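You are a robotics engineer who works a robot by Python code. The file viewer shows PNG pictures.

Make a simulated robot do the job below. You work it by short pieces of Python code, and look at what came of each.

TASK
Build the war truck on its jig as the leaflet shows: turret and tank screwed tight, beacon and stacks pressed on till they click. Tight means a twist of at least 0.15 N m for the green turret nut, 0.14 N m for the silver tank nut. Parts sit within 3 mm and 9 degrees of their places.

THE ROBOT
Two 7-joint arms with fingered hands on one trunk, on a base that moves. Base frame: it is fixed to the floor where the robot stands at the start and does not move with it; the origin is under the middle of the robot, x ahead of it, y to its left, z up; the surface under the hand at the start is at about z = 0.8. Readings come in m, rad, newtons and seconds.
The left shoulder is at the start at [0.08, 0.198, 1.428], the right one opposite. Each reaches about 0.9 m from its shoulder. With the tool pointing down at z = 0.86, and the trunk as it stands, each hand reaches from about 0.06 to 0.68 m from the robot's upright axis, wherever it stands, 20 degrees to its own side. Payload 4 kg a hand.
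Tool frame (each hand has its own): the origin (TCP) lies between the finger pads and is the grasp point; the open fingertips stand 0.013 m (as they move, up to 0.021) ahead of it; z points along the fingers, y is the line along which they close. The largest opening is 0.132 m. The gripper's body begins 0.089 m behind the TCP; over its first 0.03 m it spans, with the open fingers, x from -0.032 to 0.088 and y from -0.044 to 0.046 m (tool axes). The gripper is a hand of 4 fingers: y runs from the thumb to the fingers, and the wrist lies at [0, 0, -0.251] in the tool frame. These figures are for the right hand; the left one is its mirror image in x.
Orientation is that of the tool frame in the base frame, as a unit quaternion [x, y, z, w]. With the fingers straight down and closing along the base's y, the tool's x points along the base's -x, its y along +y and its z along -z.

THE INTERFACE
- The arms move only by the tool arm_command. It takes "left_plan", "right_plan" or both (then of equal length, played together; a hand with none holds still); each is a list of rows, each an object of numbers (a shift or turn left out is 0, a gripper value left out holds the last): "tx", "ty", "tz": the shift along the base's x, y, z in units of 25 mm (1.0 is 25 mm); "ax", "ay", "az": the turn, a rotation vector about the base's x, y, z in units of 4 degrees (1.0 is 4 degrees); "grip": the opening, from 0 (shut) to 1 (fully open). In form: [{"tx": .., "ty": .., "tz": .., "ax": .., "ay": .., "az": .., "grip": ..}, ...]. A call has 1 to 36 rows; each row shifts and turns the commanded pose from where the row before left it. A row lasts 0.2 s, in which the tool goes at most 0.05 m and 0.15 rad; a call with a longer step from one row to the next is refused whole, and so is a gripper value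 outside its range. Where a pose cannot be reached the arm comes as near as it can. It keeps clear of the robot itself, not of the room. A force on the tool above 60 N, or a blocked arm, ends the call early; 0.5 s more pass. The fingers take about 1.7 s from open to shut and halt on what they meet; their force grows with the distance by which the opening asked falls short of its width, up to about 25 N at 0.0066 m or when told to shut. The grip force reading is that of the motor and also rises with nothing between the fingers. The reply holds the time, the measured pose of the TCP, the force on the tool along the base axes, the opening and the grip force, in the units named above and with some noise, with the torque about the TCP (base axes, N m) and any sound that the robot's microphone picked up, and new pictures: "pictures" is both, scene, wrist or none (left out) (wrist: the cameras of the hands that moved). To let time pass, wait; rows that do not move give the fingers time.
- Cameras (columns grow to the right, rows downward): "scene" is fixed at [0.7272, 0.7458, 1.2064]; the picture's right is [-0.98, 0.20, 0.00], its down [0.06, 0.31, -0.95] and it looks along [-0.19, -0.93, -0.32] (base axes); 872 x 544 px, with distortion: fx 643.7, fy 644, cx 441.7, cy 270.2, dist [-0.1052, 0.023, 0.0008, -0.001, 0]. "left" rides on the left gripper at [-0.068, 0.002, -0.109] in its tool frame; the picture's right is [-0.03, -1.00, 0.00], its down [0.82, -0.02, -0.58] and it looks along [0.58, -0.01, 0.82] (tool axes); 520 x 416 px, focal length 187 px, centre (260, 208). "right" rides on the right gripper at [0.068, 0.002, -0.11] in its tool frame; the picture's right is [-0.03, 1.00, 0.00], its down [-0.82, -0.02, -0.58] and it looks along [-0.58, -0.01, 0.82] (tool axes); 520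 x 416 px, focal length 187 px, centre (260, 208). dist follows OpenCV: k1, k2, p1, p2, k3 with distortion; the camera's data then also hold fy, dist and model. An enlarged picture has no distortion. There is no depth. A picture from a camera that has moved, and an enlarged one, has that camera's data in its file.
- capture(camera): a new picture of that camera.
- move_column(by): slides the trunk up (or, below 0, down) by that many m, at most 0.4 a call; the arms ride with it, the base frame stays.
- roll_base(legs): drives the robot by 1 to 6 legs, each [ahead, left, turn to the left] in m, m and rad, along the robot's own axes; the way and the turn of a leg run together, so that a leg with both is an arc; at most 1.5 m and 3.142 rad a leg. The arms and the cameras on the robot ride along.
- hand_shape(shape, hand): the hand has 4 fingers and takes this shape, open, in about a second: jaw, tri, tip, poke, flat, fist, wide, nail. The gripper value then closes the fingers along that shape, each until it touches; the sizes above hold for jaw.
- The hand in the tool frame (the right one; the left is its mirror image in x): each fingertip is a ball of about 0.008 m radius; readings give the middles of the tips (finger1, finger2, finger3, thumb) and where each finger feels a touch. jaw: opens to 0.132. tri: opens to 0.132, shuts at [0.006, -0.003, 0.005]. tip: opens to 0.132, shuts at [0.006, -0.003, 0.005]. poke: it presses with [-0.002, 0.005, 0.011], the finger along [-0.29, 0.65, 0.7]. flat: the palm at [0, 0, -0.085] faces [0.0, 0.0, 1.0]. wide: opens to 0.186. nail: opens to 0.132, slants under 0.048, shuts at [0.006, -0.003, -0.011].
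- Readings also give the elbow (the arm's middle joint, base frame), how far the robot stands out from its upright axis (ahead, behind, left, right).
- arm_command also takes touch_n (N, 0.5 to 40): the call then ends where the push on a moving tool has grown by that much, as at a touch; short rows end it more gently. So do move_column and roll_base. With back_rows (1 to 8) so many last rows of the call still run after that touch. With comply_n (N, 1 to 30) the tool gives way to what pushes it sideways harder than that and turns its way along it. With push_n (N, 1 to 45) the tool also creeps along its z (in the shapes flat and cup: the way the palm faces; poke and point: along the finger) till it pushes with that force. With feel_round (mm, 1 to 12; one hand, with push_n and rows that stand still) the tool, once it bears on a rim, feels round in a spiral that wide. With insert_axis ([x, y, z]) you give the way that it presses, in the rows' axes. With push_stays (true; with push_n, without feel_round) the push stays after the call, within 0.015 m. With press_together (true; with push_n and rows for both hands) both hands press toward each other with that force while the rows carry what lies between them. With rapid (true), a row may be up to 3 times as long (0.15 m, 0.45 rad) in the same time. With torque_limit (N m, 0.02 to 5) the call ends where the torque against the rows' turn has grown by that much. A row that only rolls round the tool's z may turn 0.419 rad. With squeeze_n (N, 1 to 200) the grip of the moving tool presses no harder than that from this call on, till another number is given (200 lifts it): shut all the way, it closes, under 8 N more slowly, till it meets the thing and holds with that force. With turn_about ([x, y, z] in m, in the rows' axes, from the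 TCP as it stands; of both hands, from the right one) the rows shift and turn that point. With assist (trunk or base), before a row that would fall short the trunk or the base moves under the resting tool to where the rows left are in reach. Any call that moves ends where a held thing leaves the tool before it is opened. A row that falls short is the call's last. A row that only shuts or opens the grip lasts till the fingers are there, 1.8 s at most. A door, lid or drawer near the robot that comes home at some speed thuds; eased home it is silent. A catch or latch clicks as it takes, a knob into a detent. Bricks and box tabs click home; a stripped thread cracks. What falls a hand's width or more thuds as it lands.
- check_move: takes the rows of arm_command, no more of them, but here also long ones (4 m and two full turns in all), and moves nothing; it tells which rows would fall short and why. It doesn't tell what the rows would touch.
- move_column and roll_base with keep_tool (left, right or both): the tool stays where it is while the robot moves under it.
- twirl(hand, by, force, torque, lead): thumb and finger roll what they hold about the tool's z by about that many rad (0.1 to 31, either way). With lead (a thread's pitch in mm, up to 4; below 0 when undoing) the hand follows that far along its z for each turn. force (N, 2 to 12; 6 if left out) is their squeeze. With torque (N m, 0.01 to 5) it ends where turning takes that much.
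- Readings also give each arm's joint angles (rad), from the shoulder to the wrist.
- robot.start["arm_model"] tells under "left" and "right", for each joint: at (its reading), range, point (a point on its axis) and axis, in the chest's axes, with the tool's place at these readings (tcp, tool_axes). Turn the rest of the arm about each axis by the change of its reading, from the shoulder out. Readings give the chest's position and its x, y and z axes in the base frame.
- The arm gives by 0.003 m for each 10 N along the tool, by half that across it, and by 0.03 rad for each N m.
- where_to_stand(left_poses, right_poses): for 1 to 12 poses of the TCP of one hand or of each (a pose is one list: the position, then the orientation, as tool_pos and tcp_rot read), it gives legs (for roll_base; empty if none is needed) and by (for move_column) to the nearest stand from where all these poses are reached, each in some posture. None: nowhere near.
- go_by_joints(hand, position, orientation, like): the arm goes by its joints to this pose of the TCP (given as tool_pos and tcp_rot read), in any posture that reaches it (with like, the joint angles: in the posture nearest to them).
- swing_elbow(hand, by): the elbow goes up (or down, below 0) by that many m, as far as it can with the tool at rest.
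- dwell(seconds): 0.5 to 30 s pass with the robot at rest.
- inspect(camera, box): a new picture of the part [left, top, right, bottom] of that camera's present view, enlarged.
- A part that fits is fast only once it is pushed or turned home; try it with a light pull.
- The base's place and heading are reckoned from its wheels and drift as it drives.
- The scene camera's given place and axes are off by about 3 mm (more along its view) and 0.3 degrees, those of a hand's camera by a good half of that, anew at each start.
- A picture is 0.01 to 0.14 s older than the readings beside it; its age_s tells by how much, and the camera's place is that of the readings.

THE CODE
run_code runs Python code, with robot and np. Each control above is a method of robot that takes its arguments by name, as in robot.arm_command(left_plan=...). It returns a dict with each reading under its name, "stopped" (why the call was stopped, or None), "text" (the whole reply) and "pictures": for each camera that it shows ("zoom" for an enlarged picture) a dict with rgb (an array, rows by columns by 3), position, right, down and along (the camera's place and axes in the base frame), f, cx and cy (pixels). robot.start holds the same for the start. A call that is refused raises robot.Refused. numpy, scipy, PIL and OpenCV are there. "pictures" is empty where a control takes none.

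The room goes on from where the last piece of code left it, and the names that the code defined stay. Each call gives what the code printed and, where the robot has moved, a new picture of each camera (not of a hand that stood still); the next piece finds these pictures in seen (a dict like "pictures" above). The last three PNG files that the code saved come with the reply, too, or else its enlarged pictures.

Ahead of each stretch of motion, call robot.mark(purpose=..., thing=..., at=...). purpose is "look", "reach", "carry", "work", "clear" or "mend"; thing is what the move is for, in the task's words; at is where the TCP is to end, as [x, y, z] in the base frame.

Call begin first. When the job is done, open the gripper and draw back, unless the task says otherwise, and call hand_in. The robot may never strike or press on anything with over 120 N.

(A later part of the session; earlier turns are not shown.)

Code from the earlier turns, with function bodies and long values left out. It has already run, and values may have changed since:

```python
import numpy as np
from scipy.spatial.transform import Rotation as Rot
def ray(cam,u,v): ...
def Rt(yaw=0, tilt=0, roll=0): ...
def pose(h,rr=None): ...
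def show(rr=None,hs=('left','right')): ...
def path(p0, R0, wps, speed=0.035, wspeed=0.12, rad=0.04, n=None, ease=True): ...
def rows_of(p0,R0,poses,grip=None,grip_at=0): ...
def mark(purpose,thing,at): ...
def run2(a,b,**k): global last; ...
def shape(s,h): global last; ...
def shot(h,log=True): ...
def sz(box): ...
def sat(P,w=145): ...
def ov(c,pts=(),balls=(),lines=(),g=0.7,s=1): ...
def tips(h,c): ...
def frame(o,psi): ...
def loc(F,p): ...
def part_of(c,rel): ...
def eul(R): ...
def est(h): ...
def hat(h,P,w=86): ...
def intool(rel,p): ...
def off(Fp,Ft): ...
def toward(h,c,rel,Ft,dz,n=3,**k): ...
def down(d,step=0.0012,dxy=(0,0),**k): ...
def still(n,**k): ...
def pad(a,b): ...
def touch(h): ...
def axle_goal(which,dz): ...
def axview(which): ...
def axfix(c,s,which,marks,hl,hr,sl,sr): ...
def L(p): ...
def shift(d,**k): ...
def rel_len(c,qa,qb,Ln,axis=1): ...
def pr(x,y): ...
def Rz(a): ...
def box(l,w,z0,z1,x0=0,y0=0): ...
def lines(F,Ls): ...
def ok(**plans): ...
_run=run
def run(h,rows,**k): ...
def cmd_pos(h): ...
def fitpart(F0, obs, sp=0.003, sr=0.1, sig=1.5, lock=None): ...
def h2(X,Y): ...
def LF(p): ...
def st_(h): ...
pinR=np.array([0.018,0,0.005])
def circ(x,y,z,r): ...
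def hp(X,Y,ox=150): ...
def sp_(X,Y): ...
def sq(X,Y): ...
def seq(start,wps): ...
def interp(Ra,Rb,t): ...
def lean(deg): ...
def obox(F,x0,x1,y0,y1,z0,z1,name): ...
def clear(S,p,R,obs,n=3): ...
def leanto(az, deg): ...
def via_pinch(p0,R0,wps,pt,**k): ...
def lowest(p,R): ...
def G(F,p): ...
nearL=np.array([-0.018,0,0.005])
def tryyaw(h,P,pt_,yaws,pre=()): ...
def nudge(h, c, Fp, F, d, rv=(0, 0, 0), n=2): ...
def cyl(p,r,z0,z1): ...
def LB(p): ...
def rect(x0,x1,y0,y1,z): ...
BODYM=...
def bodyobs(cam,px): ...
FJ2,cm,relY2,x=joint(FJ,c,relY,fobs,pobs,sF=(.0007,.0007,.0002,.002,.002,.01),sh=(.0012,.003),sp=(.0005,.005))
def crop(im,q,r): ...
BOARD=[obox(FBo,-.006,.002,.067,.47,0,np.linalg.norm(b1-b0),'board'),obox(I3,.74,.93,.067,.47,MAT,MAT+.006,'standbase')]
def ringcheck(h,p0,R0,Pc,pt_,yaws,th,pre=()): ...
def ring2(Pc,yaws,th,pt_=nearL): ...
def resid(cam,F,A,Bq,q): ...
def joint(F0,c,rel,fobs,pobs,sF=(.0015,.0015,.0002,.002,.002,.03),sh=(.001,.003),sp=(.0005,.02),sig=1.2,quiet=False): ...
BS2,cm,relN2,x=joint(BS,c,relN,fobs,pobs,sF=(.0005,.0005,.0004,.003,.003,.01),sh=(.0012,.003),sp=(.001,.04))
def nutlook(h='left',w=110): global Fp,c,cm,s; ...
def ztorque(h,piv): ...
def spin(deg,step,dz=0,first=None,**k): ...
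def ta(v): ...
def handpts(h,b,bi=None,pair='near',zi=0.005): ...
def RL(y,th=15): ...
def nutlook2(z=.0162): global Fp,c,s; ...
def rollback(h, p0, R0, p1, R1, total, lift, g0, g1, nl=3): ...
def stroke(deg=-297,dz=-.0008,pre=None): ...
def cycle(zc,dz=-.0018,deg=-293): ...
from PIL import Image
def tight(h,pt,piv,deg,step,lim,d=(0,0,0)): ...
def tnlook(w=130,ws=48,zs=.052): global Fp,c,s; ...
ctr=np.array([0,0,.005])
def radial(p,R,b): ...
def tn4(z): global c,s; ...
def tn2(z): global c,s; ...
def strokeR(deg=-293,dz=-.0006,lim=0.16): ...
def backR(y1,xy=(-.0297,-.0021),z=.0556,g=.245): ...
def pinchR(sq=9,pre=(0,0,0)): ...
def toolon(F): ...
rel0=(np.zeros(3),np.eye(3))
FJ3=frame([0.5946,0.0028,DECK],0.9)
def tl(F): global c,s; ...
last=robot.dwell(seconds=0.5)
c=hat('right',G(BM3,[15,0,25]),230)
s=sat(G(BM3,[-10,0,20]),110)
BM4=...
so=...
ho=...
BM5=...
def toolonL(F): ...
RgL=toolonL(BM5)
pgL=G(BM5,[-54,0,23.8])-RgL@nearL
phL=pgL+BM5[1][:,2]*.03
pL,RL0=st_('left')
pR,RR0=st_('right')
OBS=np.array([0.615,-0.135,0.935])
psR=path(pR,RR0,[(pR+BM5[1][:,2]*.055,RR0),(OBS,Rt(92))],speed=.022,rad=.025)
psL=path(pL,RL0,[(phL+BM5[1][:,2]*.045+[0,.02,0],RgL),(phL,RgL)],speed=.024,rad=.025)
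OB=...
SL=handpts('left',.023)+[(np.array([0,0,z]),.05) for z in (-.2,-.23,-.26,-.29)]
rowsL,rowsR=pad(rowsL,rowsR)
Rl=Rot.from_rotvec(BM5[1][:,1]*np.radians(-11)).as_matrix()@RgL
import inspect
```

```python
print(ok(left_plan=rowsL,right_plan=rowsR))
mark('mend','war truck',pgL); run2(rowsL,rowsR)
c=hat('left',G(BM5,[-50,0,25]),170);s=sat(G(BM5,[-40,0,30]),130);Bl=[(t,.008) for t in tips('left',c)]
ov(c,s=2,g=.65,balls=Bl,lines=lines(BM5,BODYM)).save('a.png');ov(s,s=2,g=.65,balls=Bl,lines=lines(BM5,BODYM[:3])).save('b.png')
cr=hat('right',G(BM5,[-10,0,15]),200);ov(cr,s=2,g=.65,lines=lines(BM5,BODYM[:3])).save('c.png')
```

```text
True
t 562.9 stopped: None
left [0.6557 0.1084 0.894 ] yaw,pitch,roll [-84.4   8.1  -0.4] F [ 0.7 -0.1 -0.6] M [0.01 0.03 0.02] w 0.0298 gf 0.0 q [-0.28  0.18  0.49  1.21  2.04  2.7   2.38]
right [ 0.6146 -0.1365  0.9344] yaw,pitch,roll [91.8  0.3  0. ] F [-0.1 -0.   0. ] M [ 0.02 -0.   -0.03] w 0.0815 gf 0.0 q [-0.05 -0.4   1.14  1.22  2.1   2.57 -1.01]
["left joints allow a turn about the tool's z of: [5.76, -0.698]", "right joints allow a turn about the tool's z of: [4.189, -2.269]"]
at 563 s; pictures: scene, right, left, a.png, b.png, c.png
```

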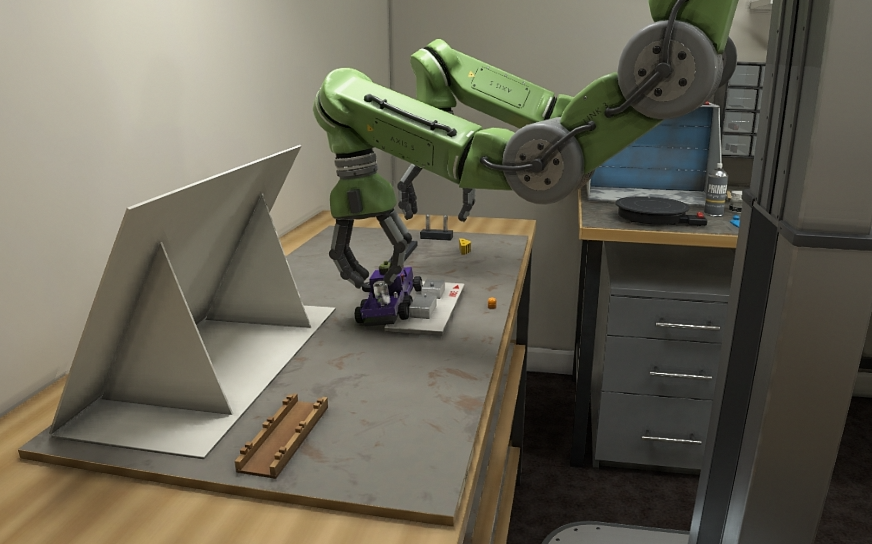

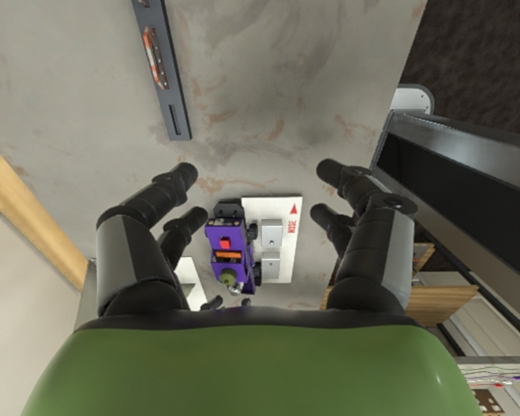

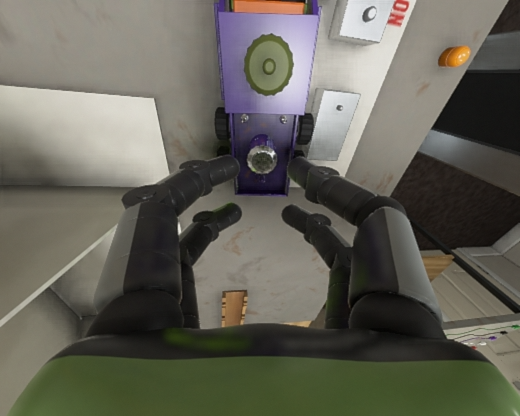

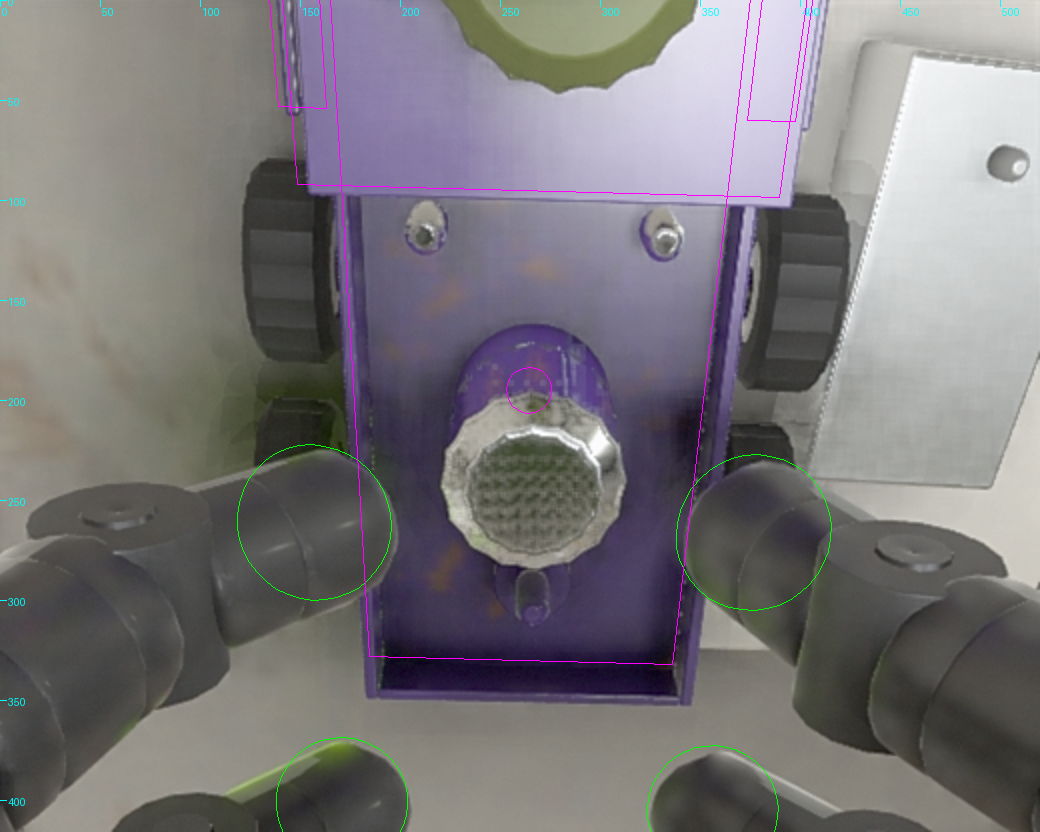

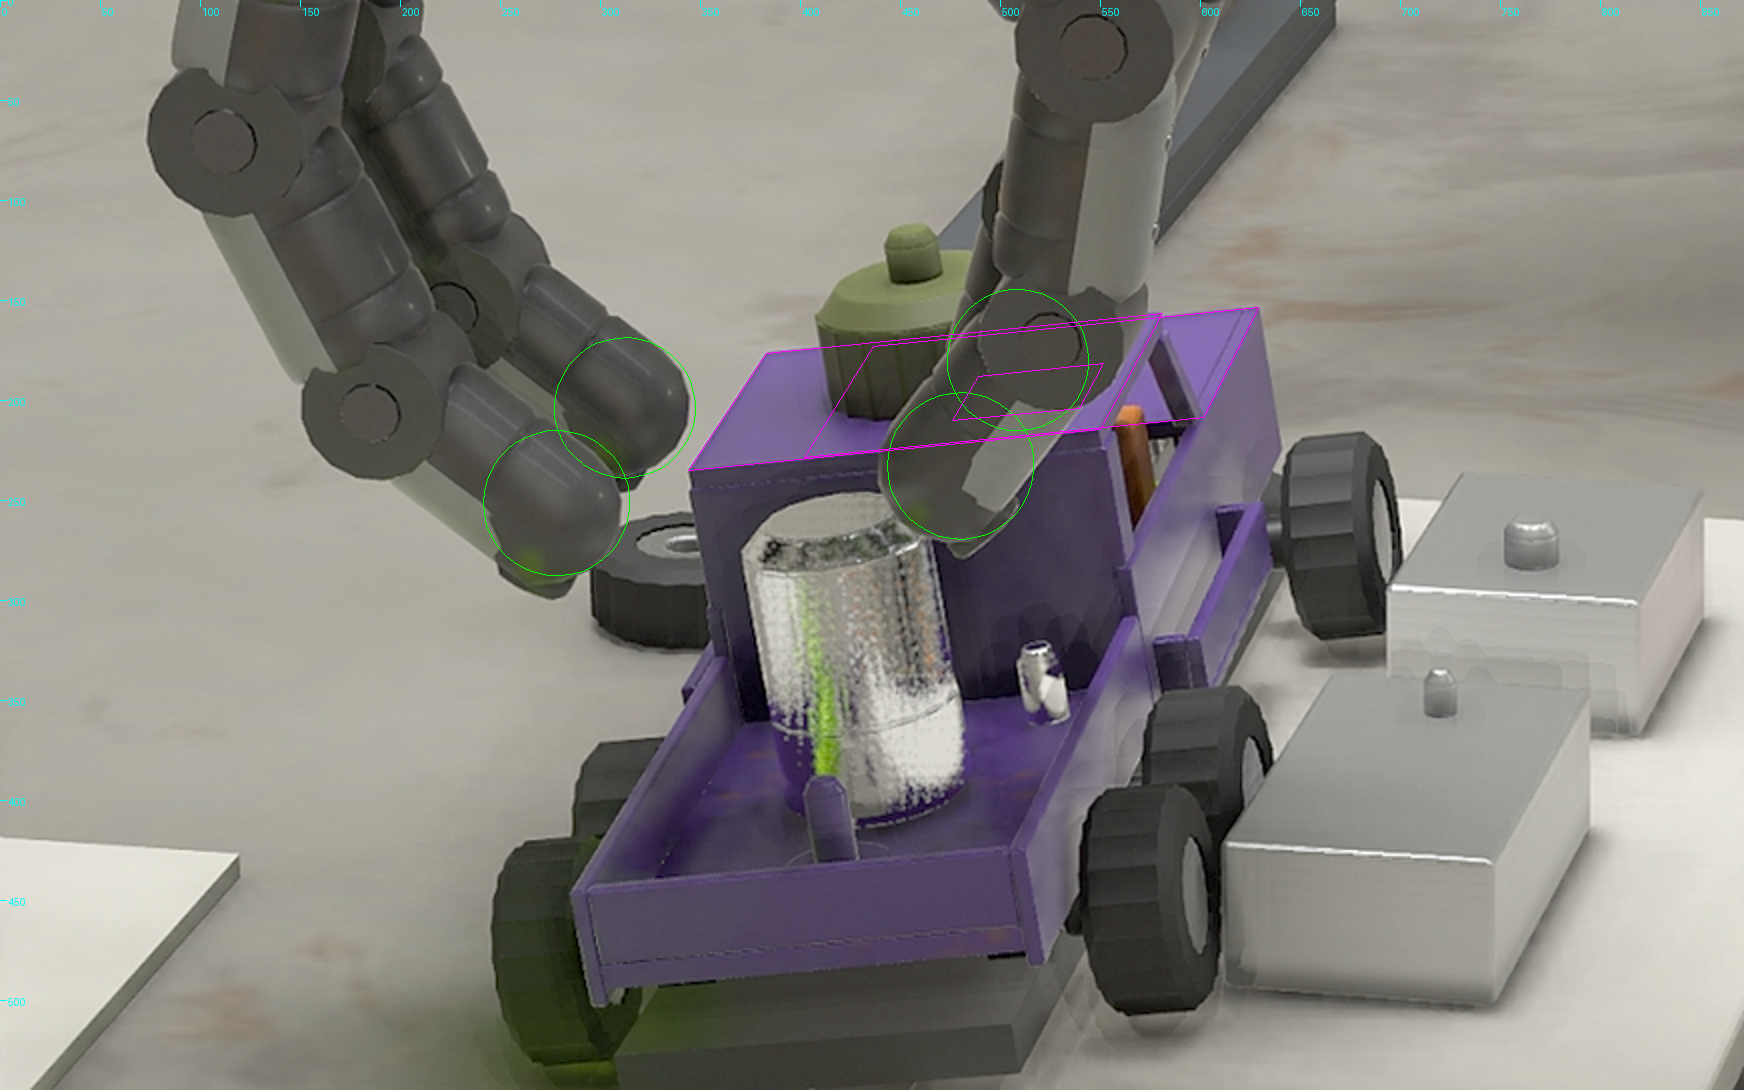

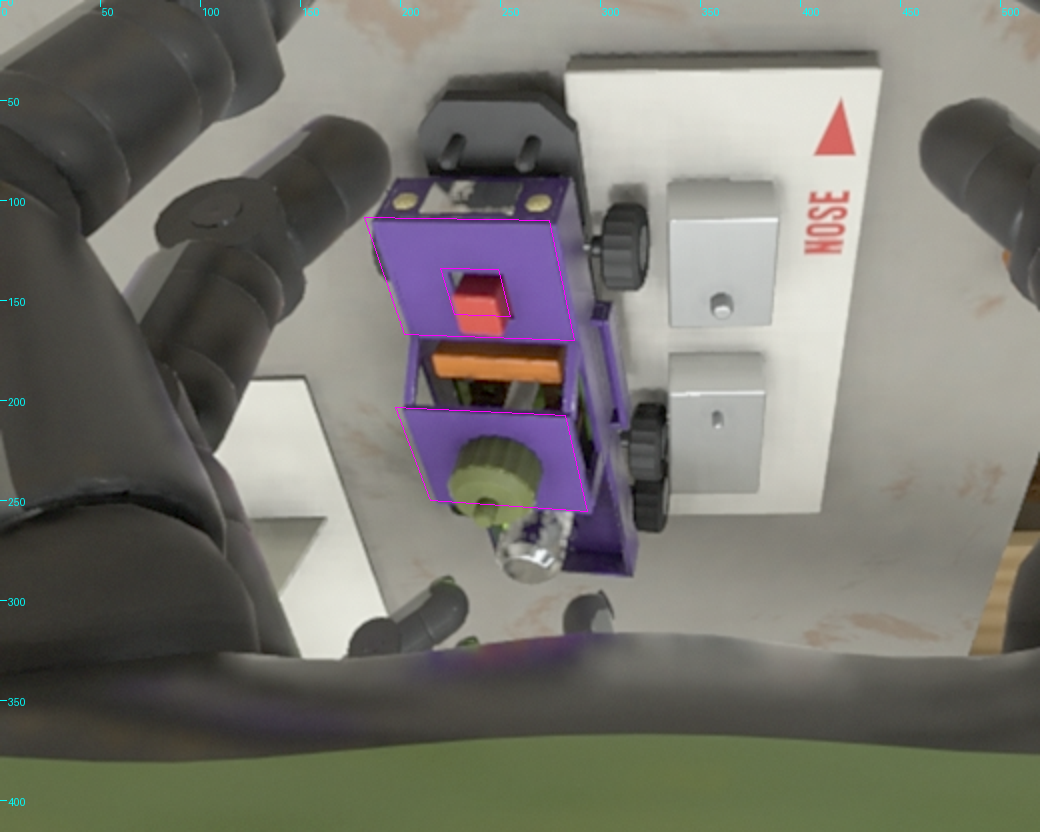

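```python
fob=[('c',(-23.8,24.9,36.6),None,(154.5,97.5)),('c',(-23.8,-24.9,36.6),None,(395.5,103.5)),('c',(-54,0,35.6),None,(266.7,240)),('c',(-54,0,38.8),None,(266.5,245.5)),
 ('c',(-32,15,13),None,(212,117)),('c',(-32,-15,13),None,(333,119.5)),
 (s,(-23.8,24.9,36.6),None,(344.5,235)),(s,(20.8,24.9,36.6),None,(383,176.5)),(s,(20.8,-24.9,36.6),None,(579.5,157)),(s,(76.6,-24.9,19.3),None,(629,154))]
bl=[(s,np.array(last['left_fingertips'][i])) for i in range(4)]
print(last['left_fingertips'])
Fn,cm,_,x=joint(BM5,c,(np.zeros(3),np.eye(3)),fob[:9],[],sF=(.002,.002,.0005,.01,.01,.03))
off(Fn,BM5)
print('pinch in body',(loc(Fn,cm['tp']+cm['tR']@nearL)*1000).round(1), 'cmd in BM5',(loc(BM5,cmd_pos('left')+cm['tR']@nearL)*1000).round(1),'target',(loc(BM5,pgL+RgL@nearL)*1000).round(1))
print(np.degrees(Rot.from_matrix(toolonL(Fn).T@cm['tR']).as_rotvec()))
Bl=[(t,.008) for t in tips('left',cm)]
ov(cm,s=2,g=.65,balls=Bl,lines=lines(Fn,BODYM+circ(-.054,0,.0356,.01075))).save('a.png');ov(s,s=2,g=.65,balls=Bl,lines=lines(Fn,BODYM[:3]+circ(-.054,0,.0356,.01075))).save('b.png')
```

```text
[[-0.0183, 0.0234, 0.0058], [0.0177, 0.0227, 0.0049], [0.0178, -0.023, 0.0053], [-0.0188, -0.0227, 0.0051]]
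res [-1.1 -1.3 -0.6  0.2  2.4 -0.6  2.7 -1.  -0.8  1.1 -0.9  2.3 -0.6  0.9 -0.1 -0.   1.2 -0.9] 
x [-0.1  0.4  0.2 -5.   0.8 -0.3  0.9 -0.1 -0.8  1.9 -1.   0.8  0.   0.   0.   0.   0.   0. ]
part vs place: mm [-0.38 -0.05  0.19] deg [-0.08 -0.28 -0.05]
pinch in body [-53.    0.3  54.3] cmd in BM5 [-53.9  -0.2  53.8] target [-54.   -0.   23.8]
[-0.0269  0.3223 -0.0361]
at 563 s; pictures: scene, a.png, b.png
```

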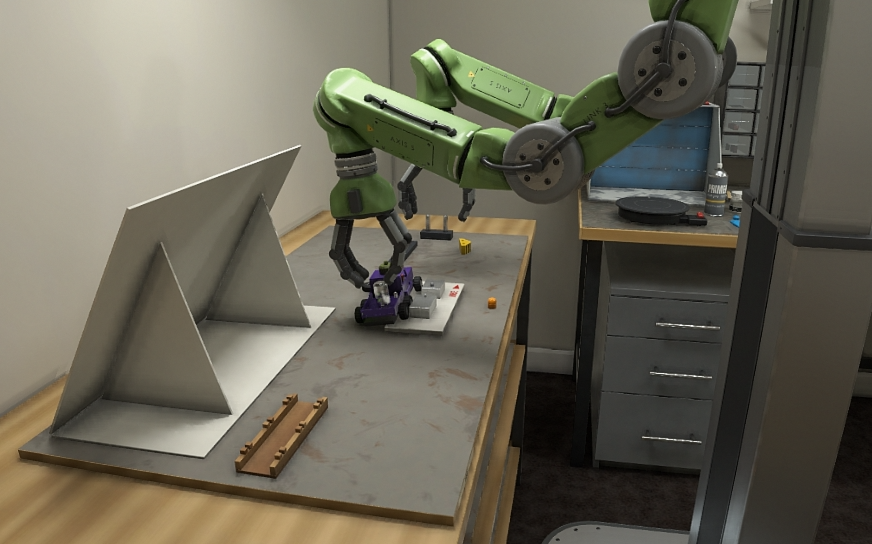

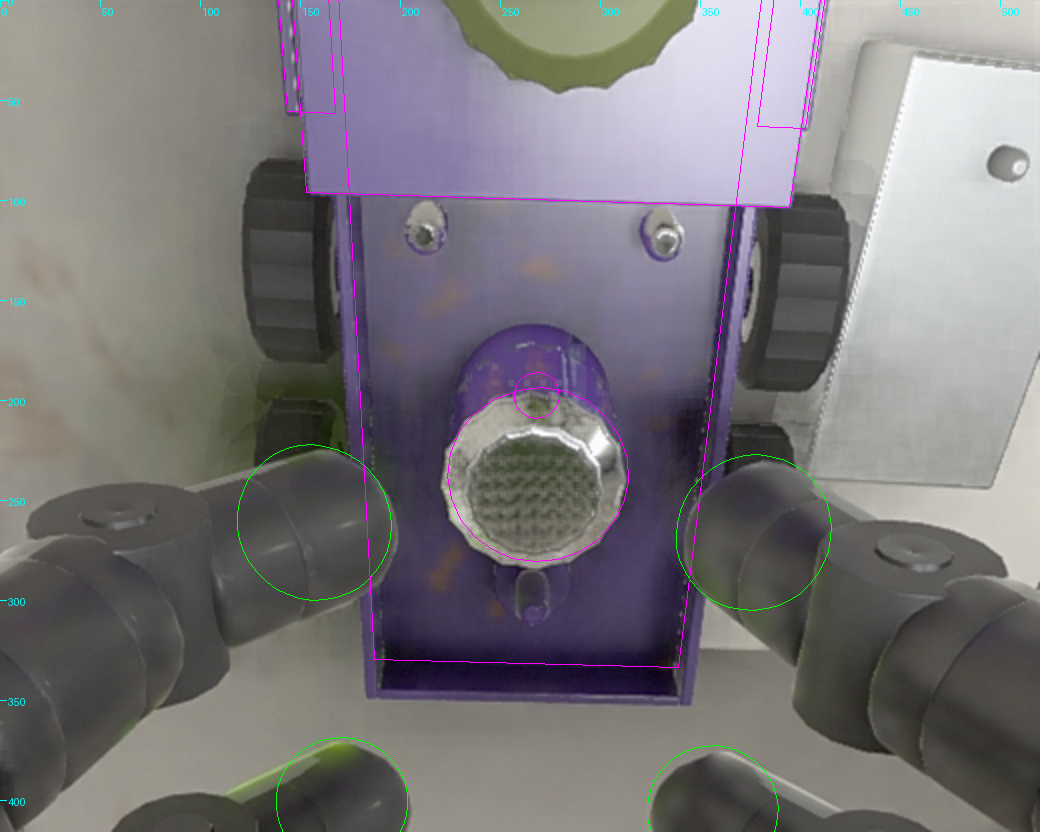

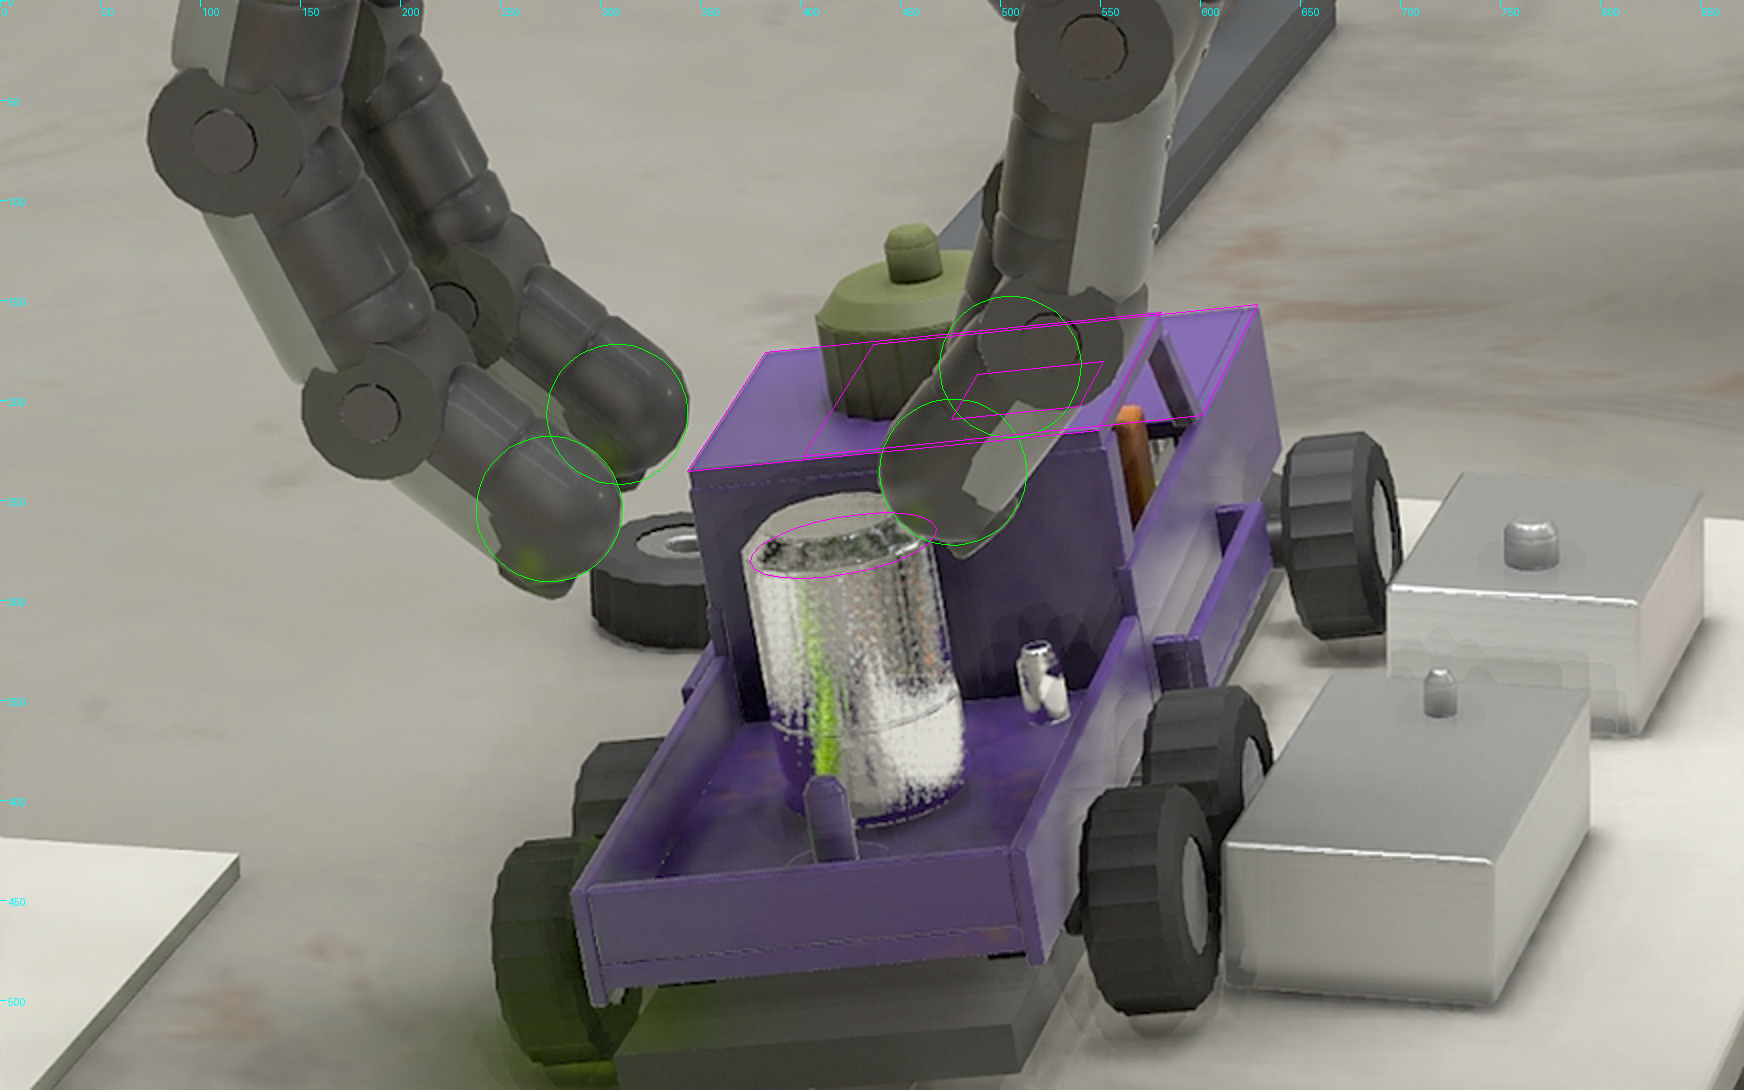

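```python
BM6=Fn
p0,R0=st_('left')
d=BM6[1]@np.array([-.0011,.0007,-.0303])
rows=rows_of(p0,R0,path(p0,R0,[(p0+d,R0)],speed=.007))
print(len(rows))
mark('mend','war truck',p0+d);run('left',rows,touch_n=4);touch('left')
def tk(F):
    global c,s
    c=hat('left',G(F,[-54,0,25]),170);s=sat(G(F,[-54,0,25]),90);Bl=[(t,.008) for t in tips('left',c)]
    ov(c,s=2,g=.65,balls=Bl,lines=lines(F,BODYM+circ(-.054,0,.0356,.01075))).save('a.png');ov(s,s=2,g=.65,balls=Bl,lines=lines(F,BODYM[:3]+circ(-.054,0,.0356,.01075))).save('b.png')
    print('pinch in body',(loc(F,c['tp']+c['tR']@nearL)*1000).round(1),'cmd',(loc(F,cmd_pos('left')+c['tR']@nearL)*1000).round(1))
tk(BM6)
```

```text
7
t 565.0 stopped: None
left [0.652  0.1096 0.8622] yaw,pitch,roll [-84.4   8.1  -0.4] F [-0.9  0.4  1. ] M [0.03 0.02 0.01] w 0.0298 gf 0.0 q [-0.28  0.22  0.35  1.24  2.17  2.54  2.52]
["left joints allow a turn about the tool's z of: [5.76, -0.524]"]
[[-0.0183, 0.0234, 0.0058], [0.0177, 0.0227, 0.0049], [0.0178, -0.023, 0.0053], [-0.0188, -0.0227, 0.0051]] []
pinch in body [-54.6   0.6  23.2] cmd [-54.2   0.6  23.6]
at 566 s; pictures: scene, left, a.png, b.png
```

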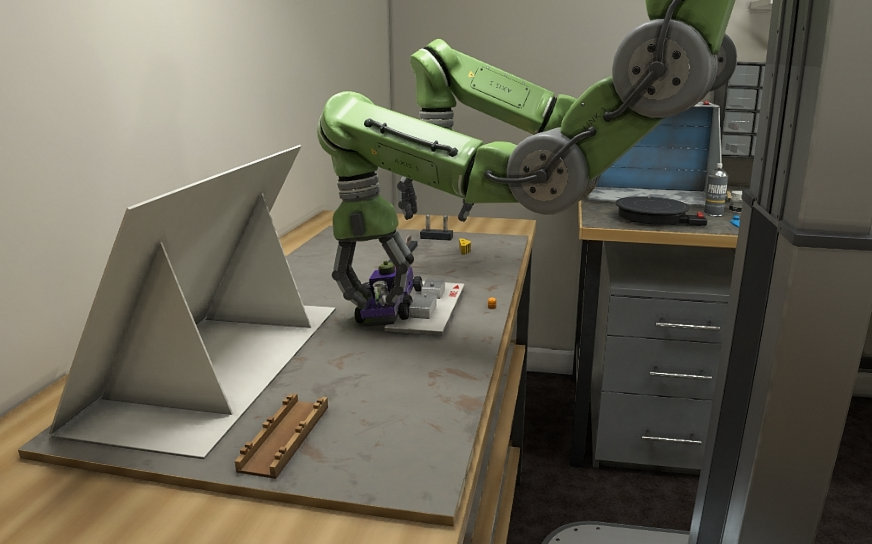

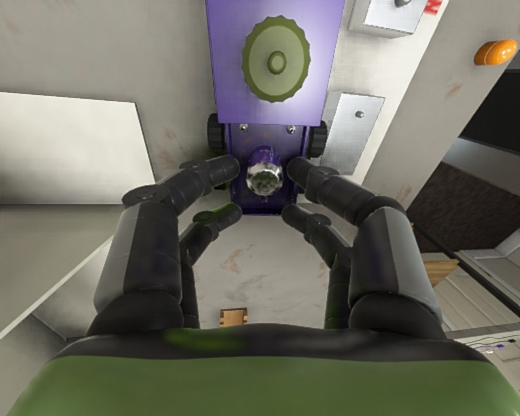

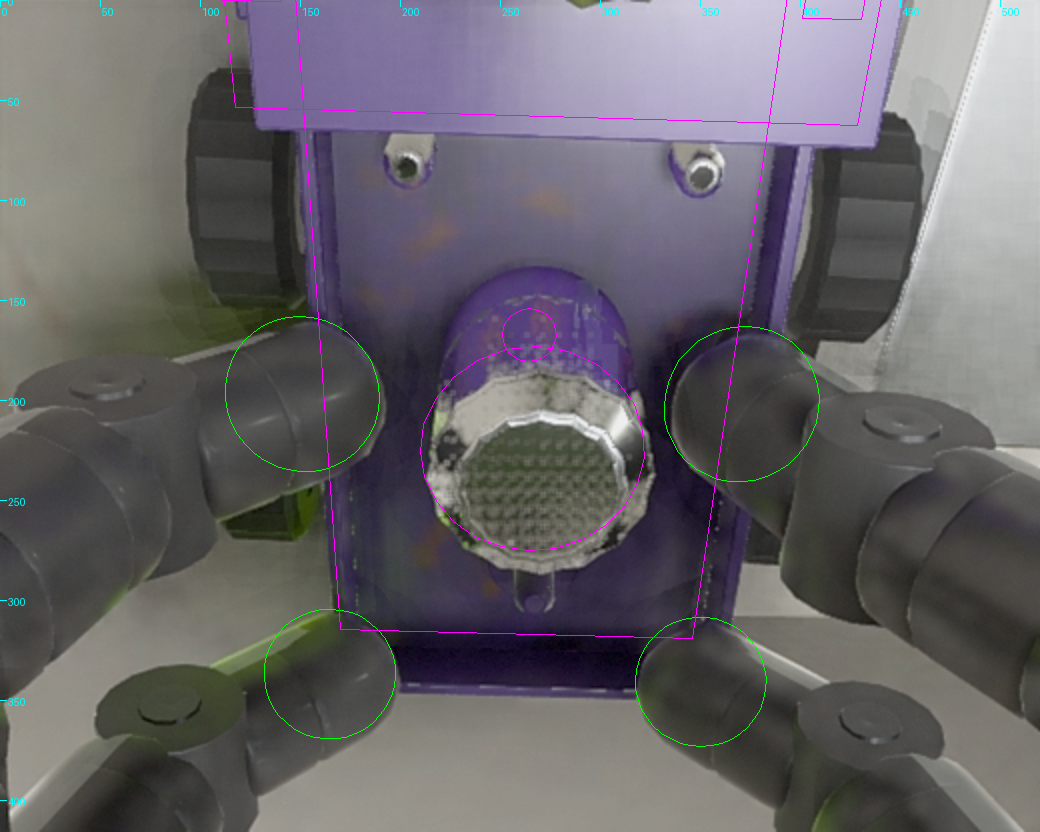

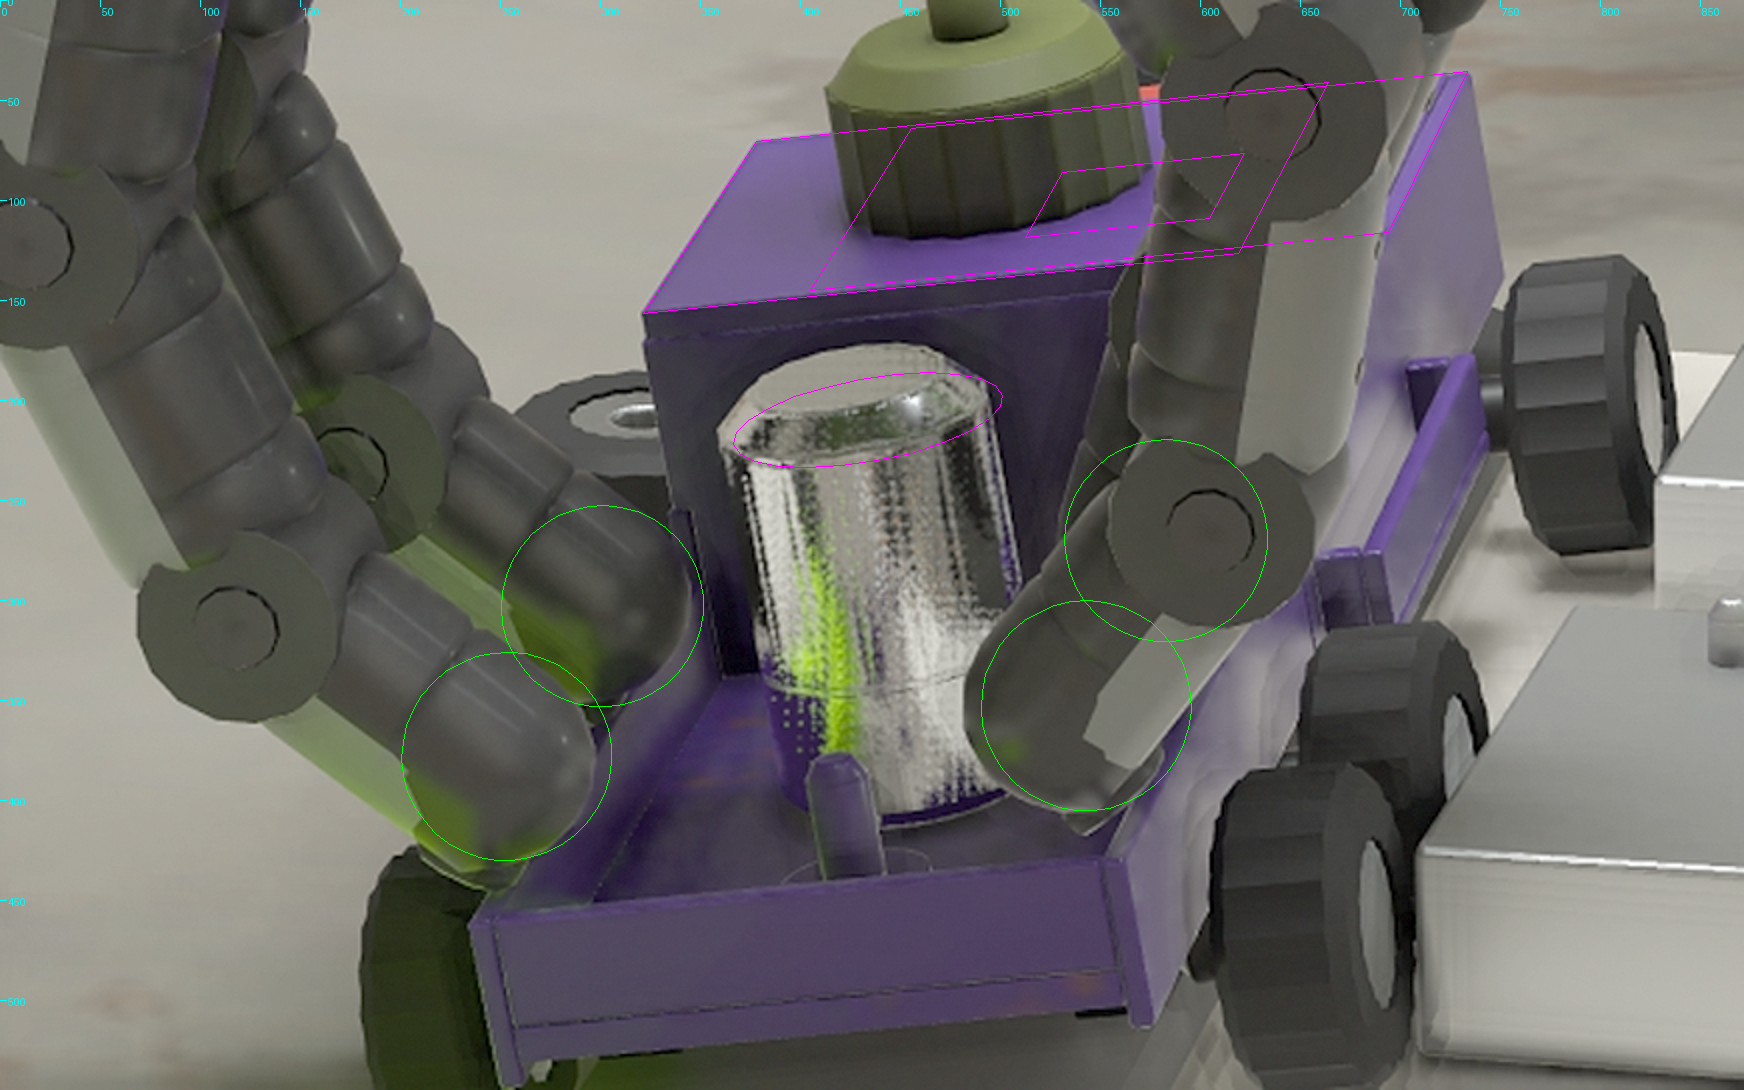

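```python
fob=[('c',(-23.8,24.9,36.6),None,(128.5,64)),('c',(-23.8,-24.9,36.6),None,(438,73.5)),('c',(-54.3,0.6,35.6),None,(270.5,235)),('c',(-54.3,0.6,38.8),None,(271.5,244)),
 ('c',(-32,15,13),None,(204,82.5)),('c',(-32,-15,13),None,(351,87))]
Fn,cm,_,x=joint(BM6,c,(np.zeros(3),np.eye(3)),fob,[],sF=(.0003,.0003,.0003,.003,.003,.003),sh=(.002,.003))
print('pinch in body',(loc(Fn,cm['tp']+cm['tR']@nearL)*1000).round(1))
# real balls in the picture
for nm,q in(('L edge',(192,203)),('R edge',(335.5,208))):
    o,dv=ray(cm,*q);o=loc(Fn,o);dv=Fn[1].T@dv;t=(.0237-o[2])/dv[2];print(nm,((o+t*dv)*1000).round(1))
for nm,q in(('L top',(152,161)),('L bot',(152,238)),('R top',(372,167)),('Rbot',(372,243))):
    o,dv=ray(cm,*q);o=loc(Fn,o);dv=Fn[1].T@dv;t=(.0237-o[2])/dv[2];print(nm,((o+t*dv)*1000).round(1))
for i in range(3):
    cc=shot('left');print((loc(BM6,cc['tp']+cc['tR']@nearL)*1000).round(1))
Bl=[(t,.008) for t in tips('left',cm)]
ov(cm,s=2,g=.65,balls=Bl,lines=lines(Fn,BODYM+circ(-.0543,.0006,.0356,.01075))).save('a.png')
```

```text
res [ 0.2 -0.8 -0.3 -0.7  0.7  0.7  0.  -0.5 -0.8  0.8 -0.   0.8] 
x [-0.   0.   0.  -1.6  0.3 -0.1  1.7 -1.1 -0.6  1.6 -0.4  0.3  0.   0.   0.   0.   0.   0. ]
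pinch in body [-53.3   2.3  22.9]
L edge [-53.3  17.   23.7]
R edge [-53.5 -13.1  23.7]
L top [-44.5  24.7  23.7]
L bot [-61.7  26.   23.7]
R top [-44.4 -19.4  23.7]
Rbot [-61.4 -21.9  23.7]
Traceback (most recent call last):
  File "code270", line 11, in <module>
    cc=shot('left');print((loc(BM6,cc['tp']+cc['tR']@nearL)*1000).round(1))
                                   ~~^^^^^^
KeyError: 'tp'
at 566 s; pictures: none, as the robot has not moved
```

```python
d=BM6[1]@np.array([-.0008,-.0011,.0005])
_run('left',[shift(d),dict(grip=0.0)],squeeze_n=4);touch('left')
tk(BM6)
```

```text
t 567.0 stopped: None
left [0.6539 0.1098 0.8619] yaw,pitch,roll [-84.4   8.1  -0.4] F [-0.2  0.5  0. ] M [0.03 0.02 0.01] w 0.0132 gf 0.1 q [-0.28  0.22  0.35  1.24  2.17  2.54  2.51]
["left joints allow a turn about the tool's z of: [5.76, -0.524]"]
[[-0.0181, 0.018, 0.0045], [0.0187, 0.0096, 0.0045], [0.0174, -0.0105, 0.0059], [-0.0187, -0.0177, 0.0056]] ['left_touch: [[-0.0176, 0.0106, 0.005], -, -, [-0.0188, -0.0111, 0.0069]]']
pinch in body [-55.1   1.8  22.9] cmd [-54.8  -0.3  23.7]
at 567 s; pictures: scene, left, a.png, b.png
```

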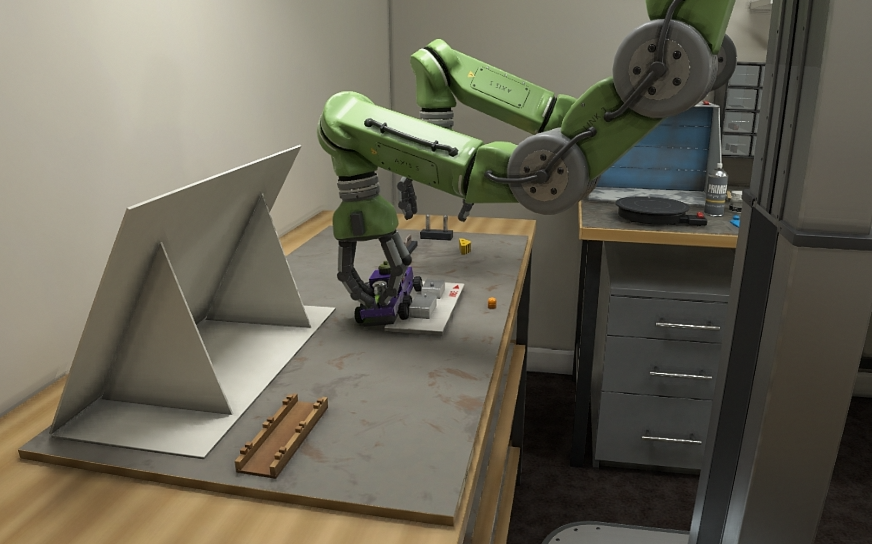

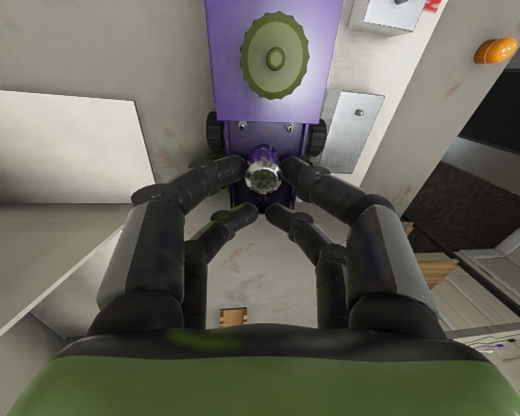

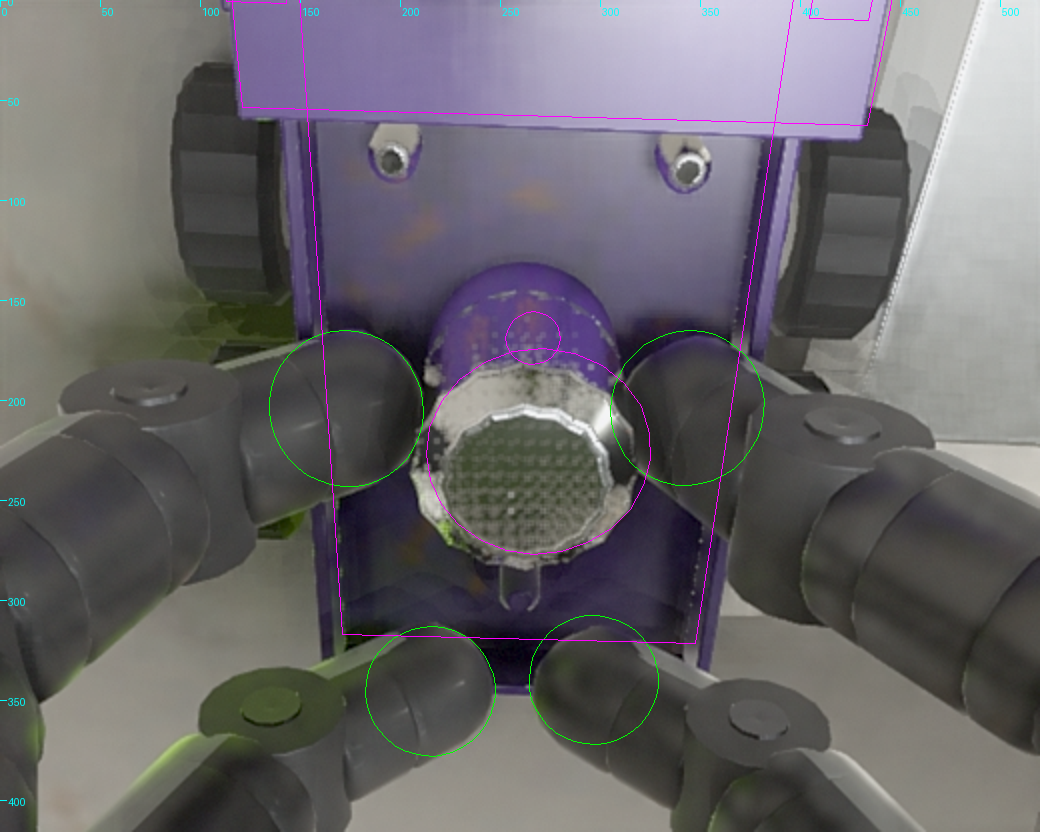

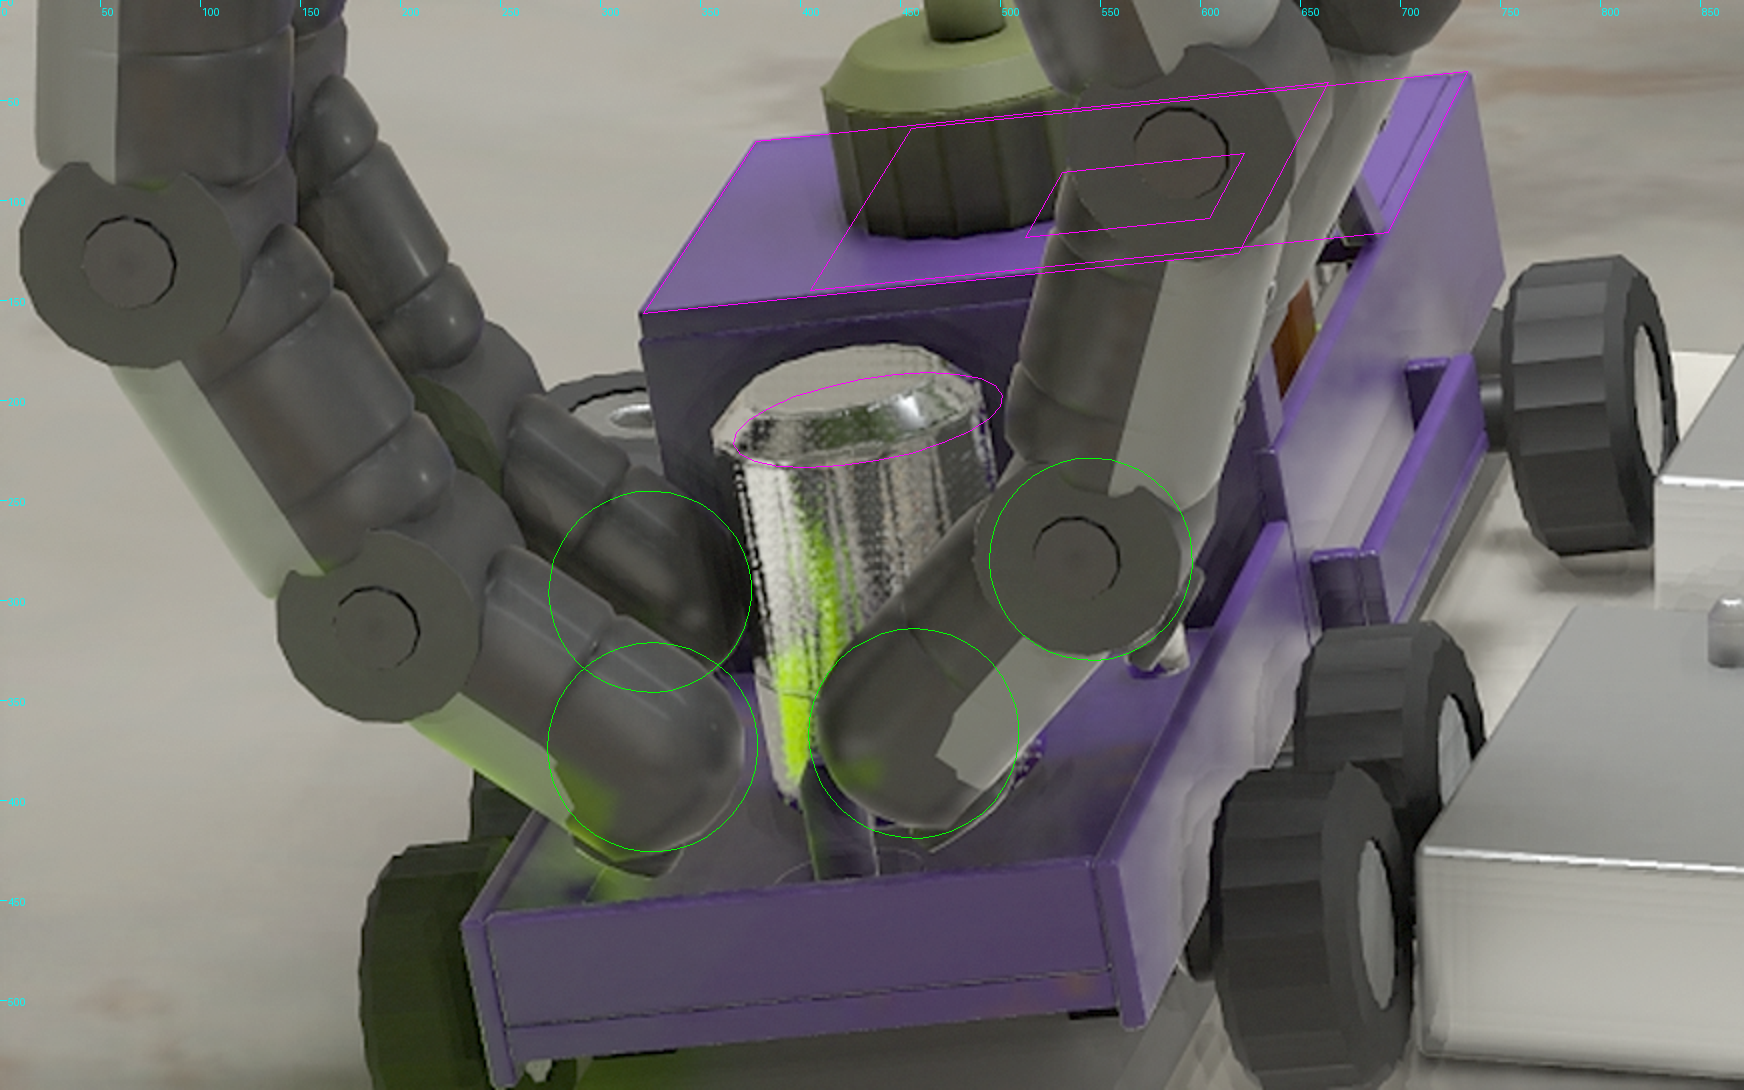

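```python
p0,R0=st_('left')
Rl2=Rot.from_rotvec(R0[:,1]*np.radians(-12)).as_matrix()@R0
print(eul(R0),eul(Rl2),eul(Rl), (loc(BM6,p0+R0@nearL+Rl2@np.array([.036,0,0]))*1000).round(1))
ps=via_pinch(p0,R0,[(p0+R0@nearL,Rl2)],nearL,n=6)
rows=rows_of(p0,R0,ps);print(ok(left_plan=rows))
```

```text
[-84.49   8.1   -0.3 ] [-82.92   6.78 -12.32] [-82.99   6.79 -11.25] [-90.   -0.3  16.4]
True
at 567 s; pictures: scene
```

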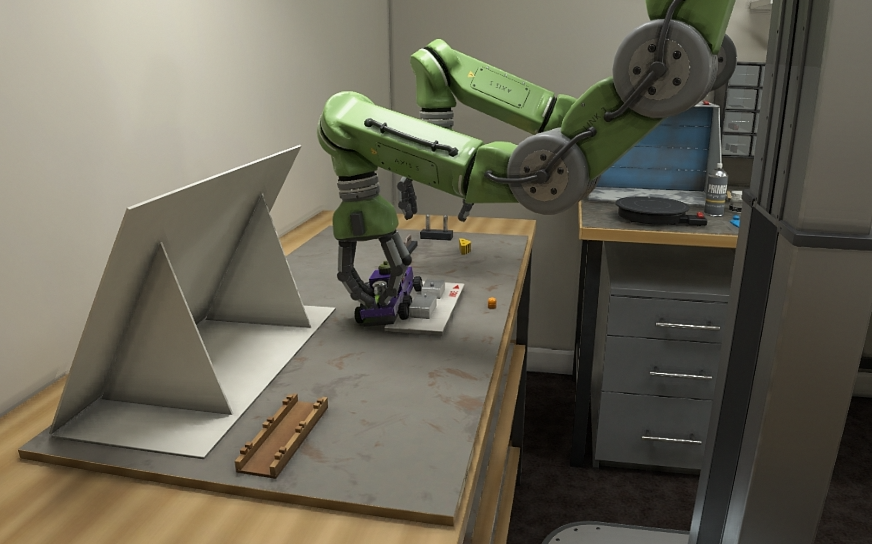

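```python
run('left',rows,touch_n=3);touch('left')
tk(BM6)
```

```text
t 568.7 stopped: None
left [0.651  0.1104 0.8594] yaw,pitch,roll [-83.    6.8 -12.4] F [ 0.3 -0.2  0.1] M [-0.03 -0.   -0.01] w 0.0093 gf 4.1 q [-0.17  0.18  0.3   1.35  2.44  2.45  2.54]
["left joints allow a turn about the tool's z of: [5.76, -0.349]"]
[[-0.0167, 0.0153, 0.0048], [0.0175, 0.0049, 0.0044], [0.0177, -0.005, 0.0036], [-0.0172, -0.0126, 0.0037]] ['left_touch: [[-0.0182, 0.0123, 0.005], -, -, [-0.019, -0.0105, 0.0053]]']
pinch in body [-55.2  -0.3  24.2] cmd [-54.6  -0.9  23.8]
at 569 s; pictures: scene, left, a.png, b.png
```

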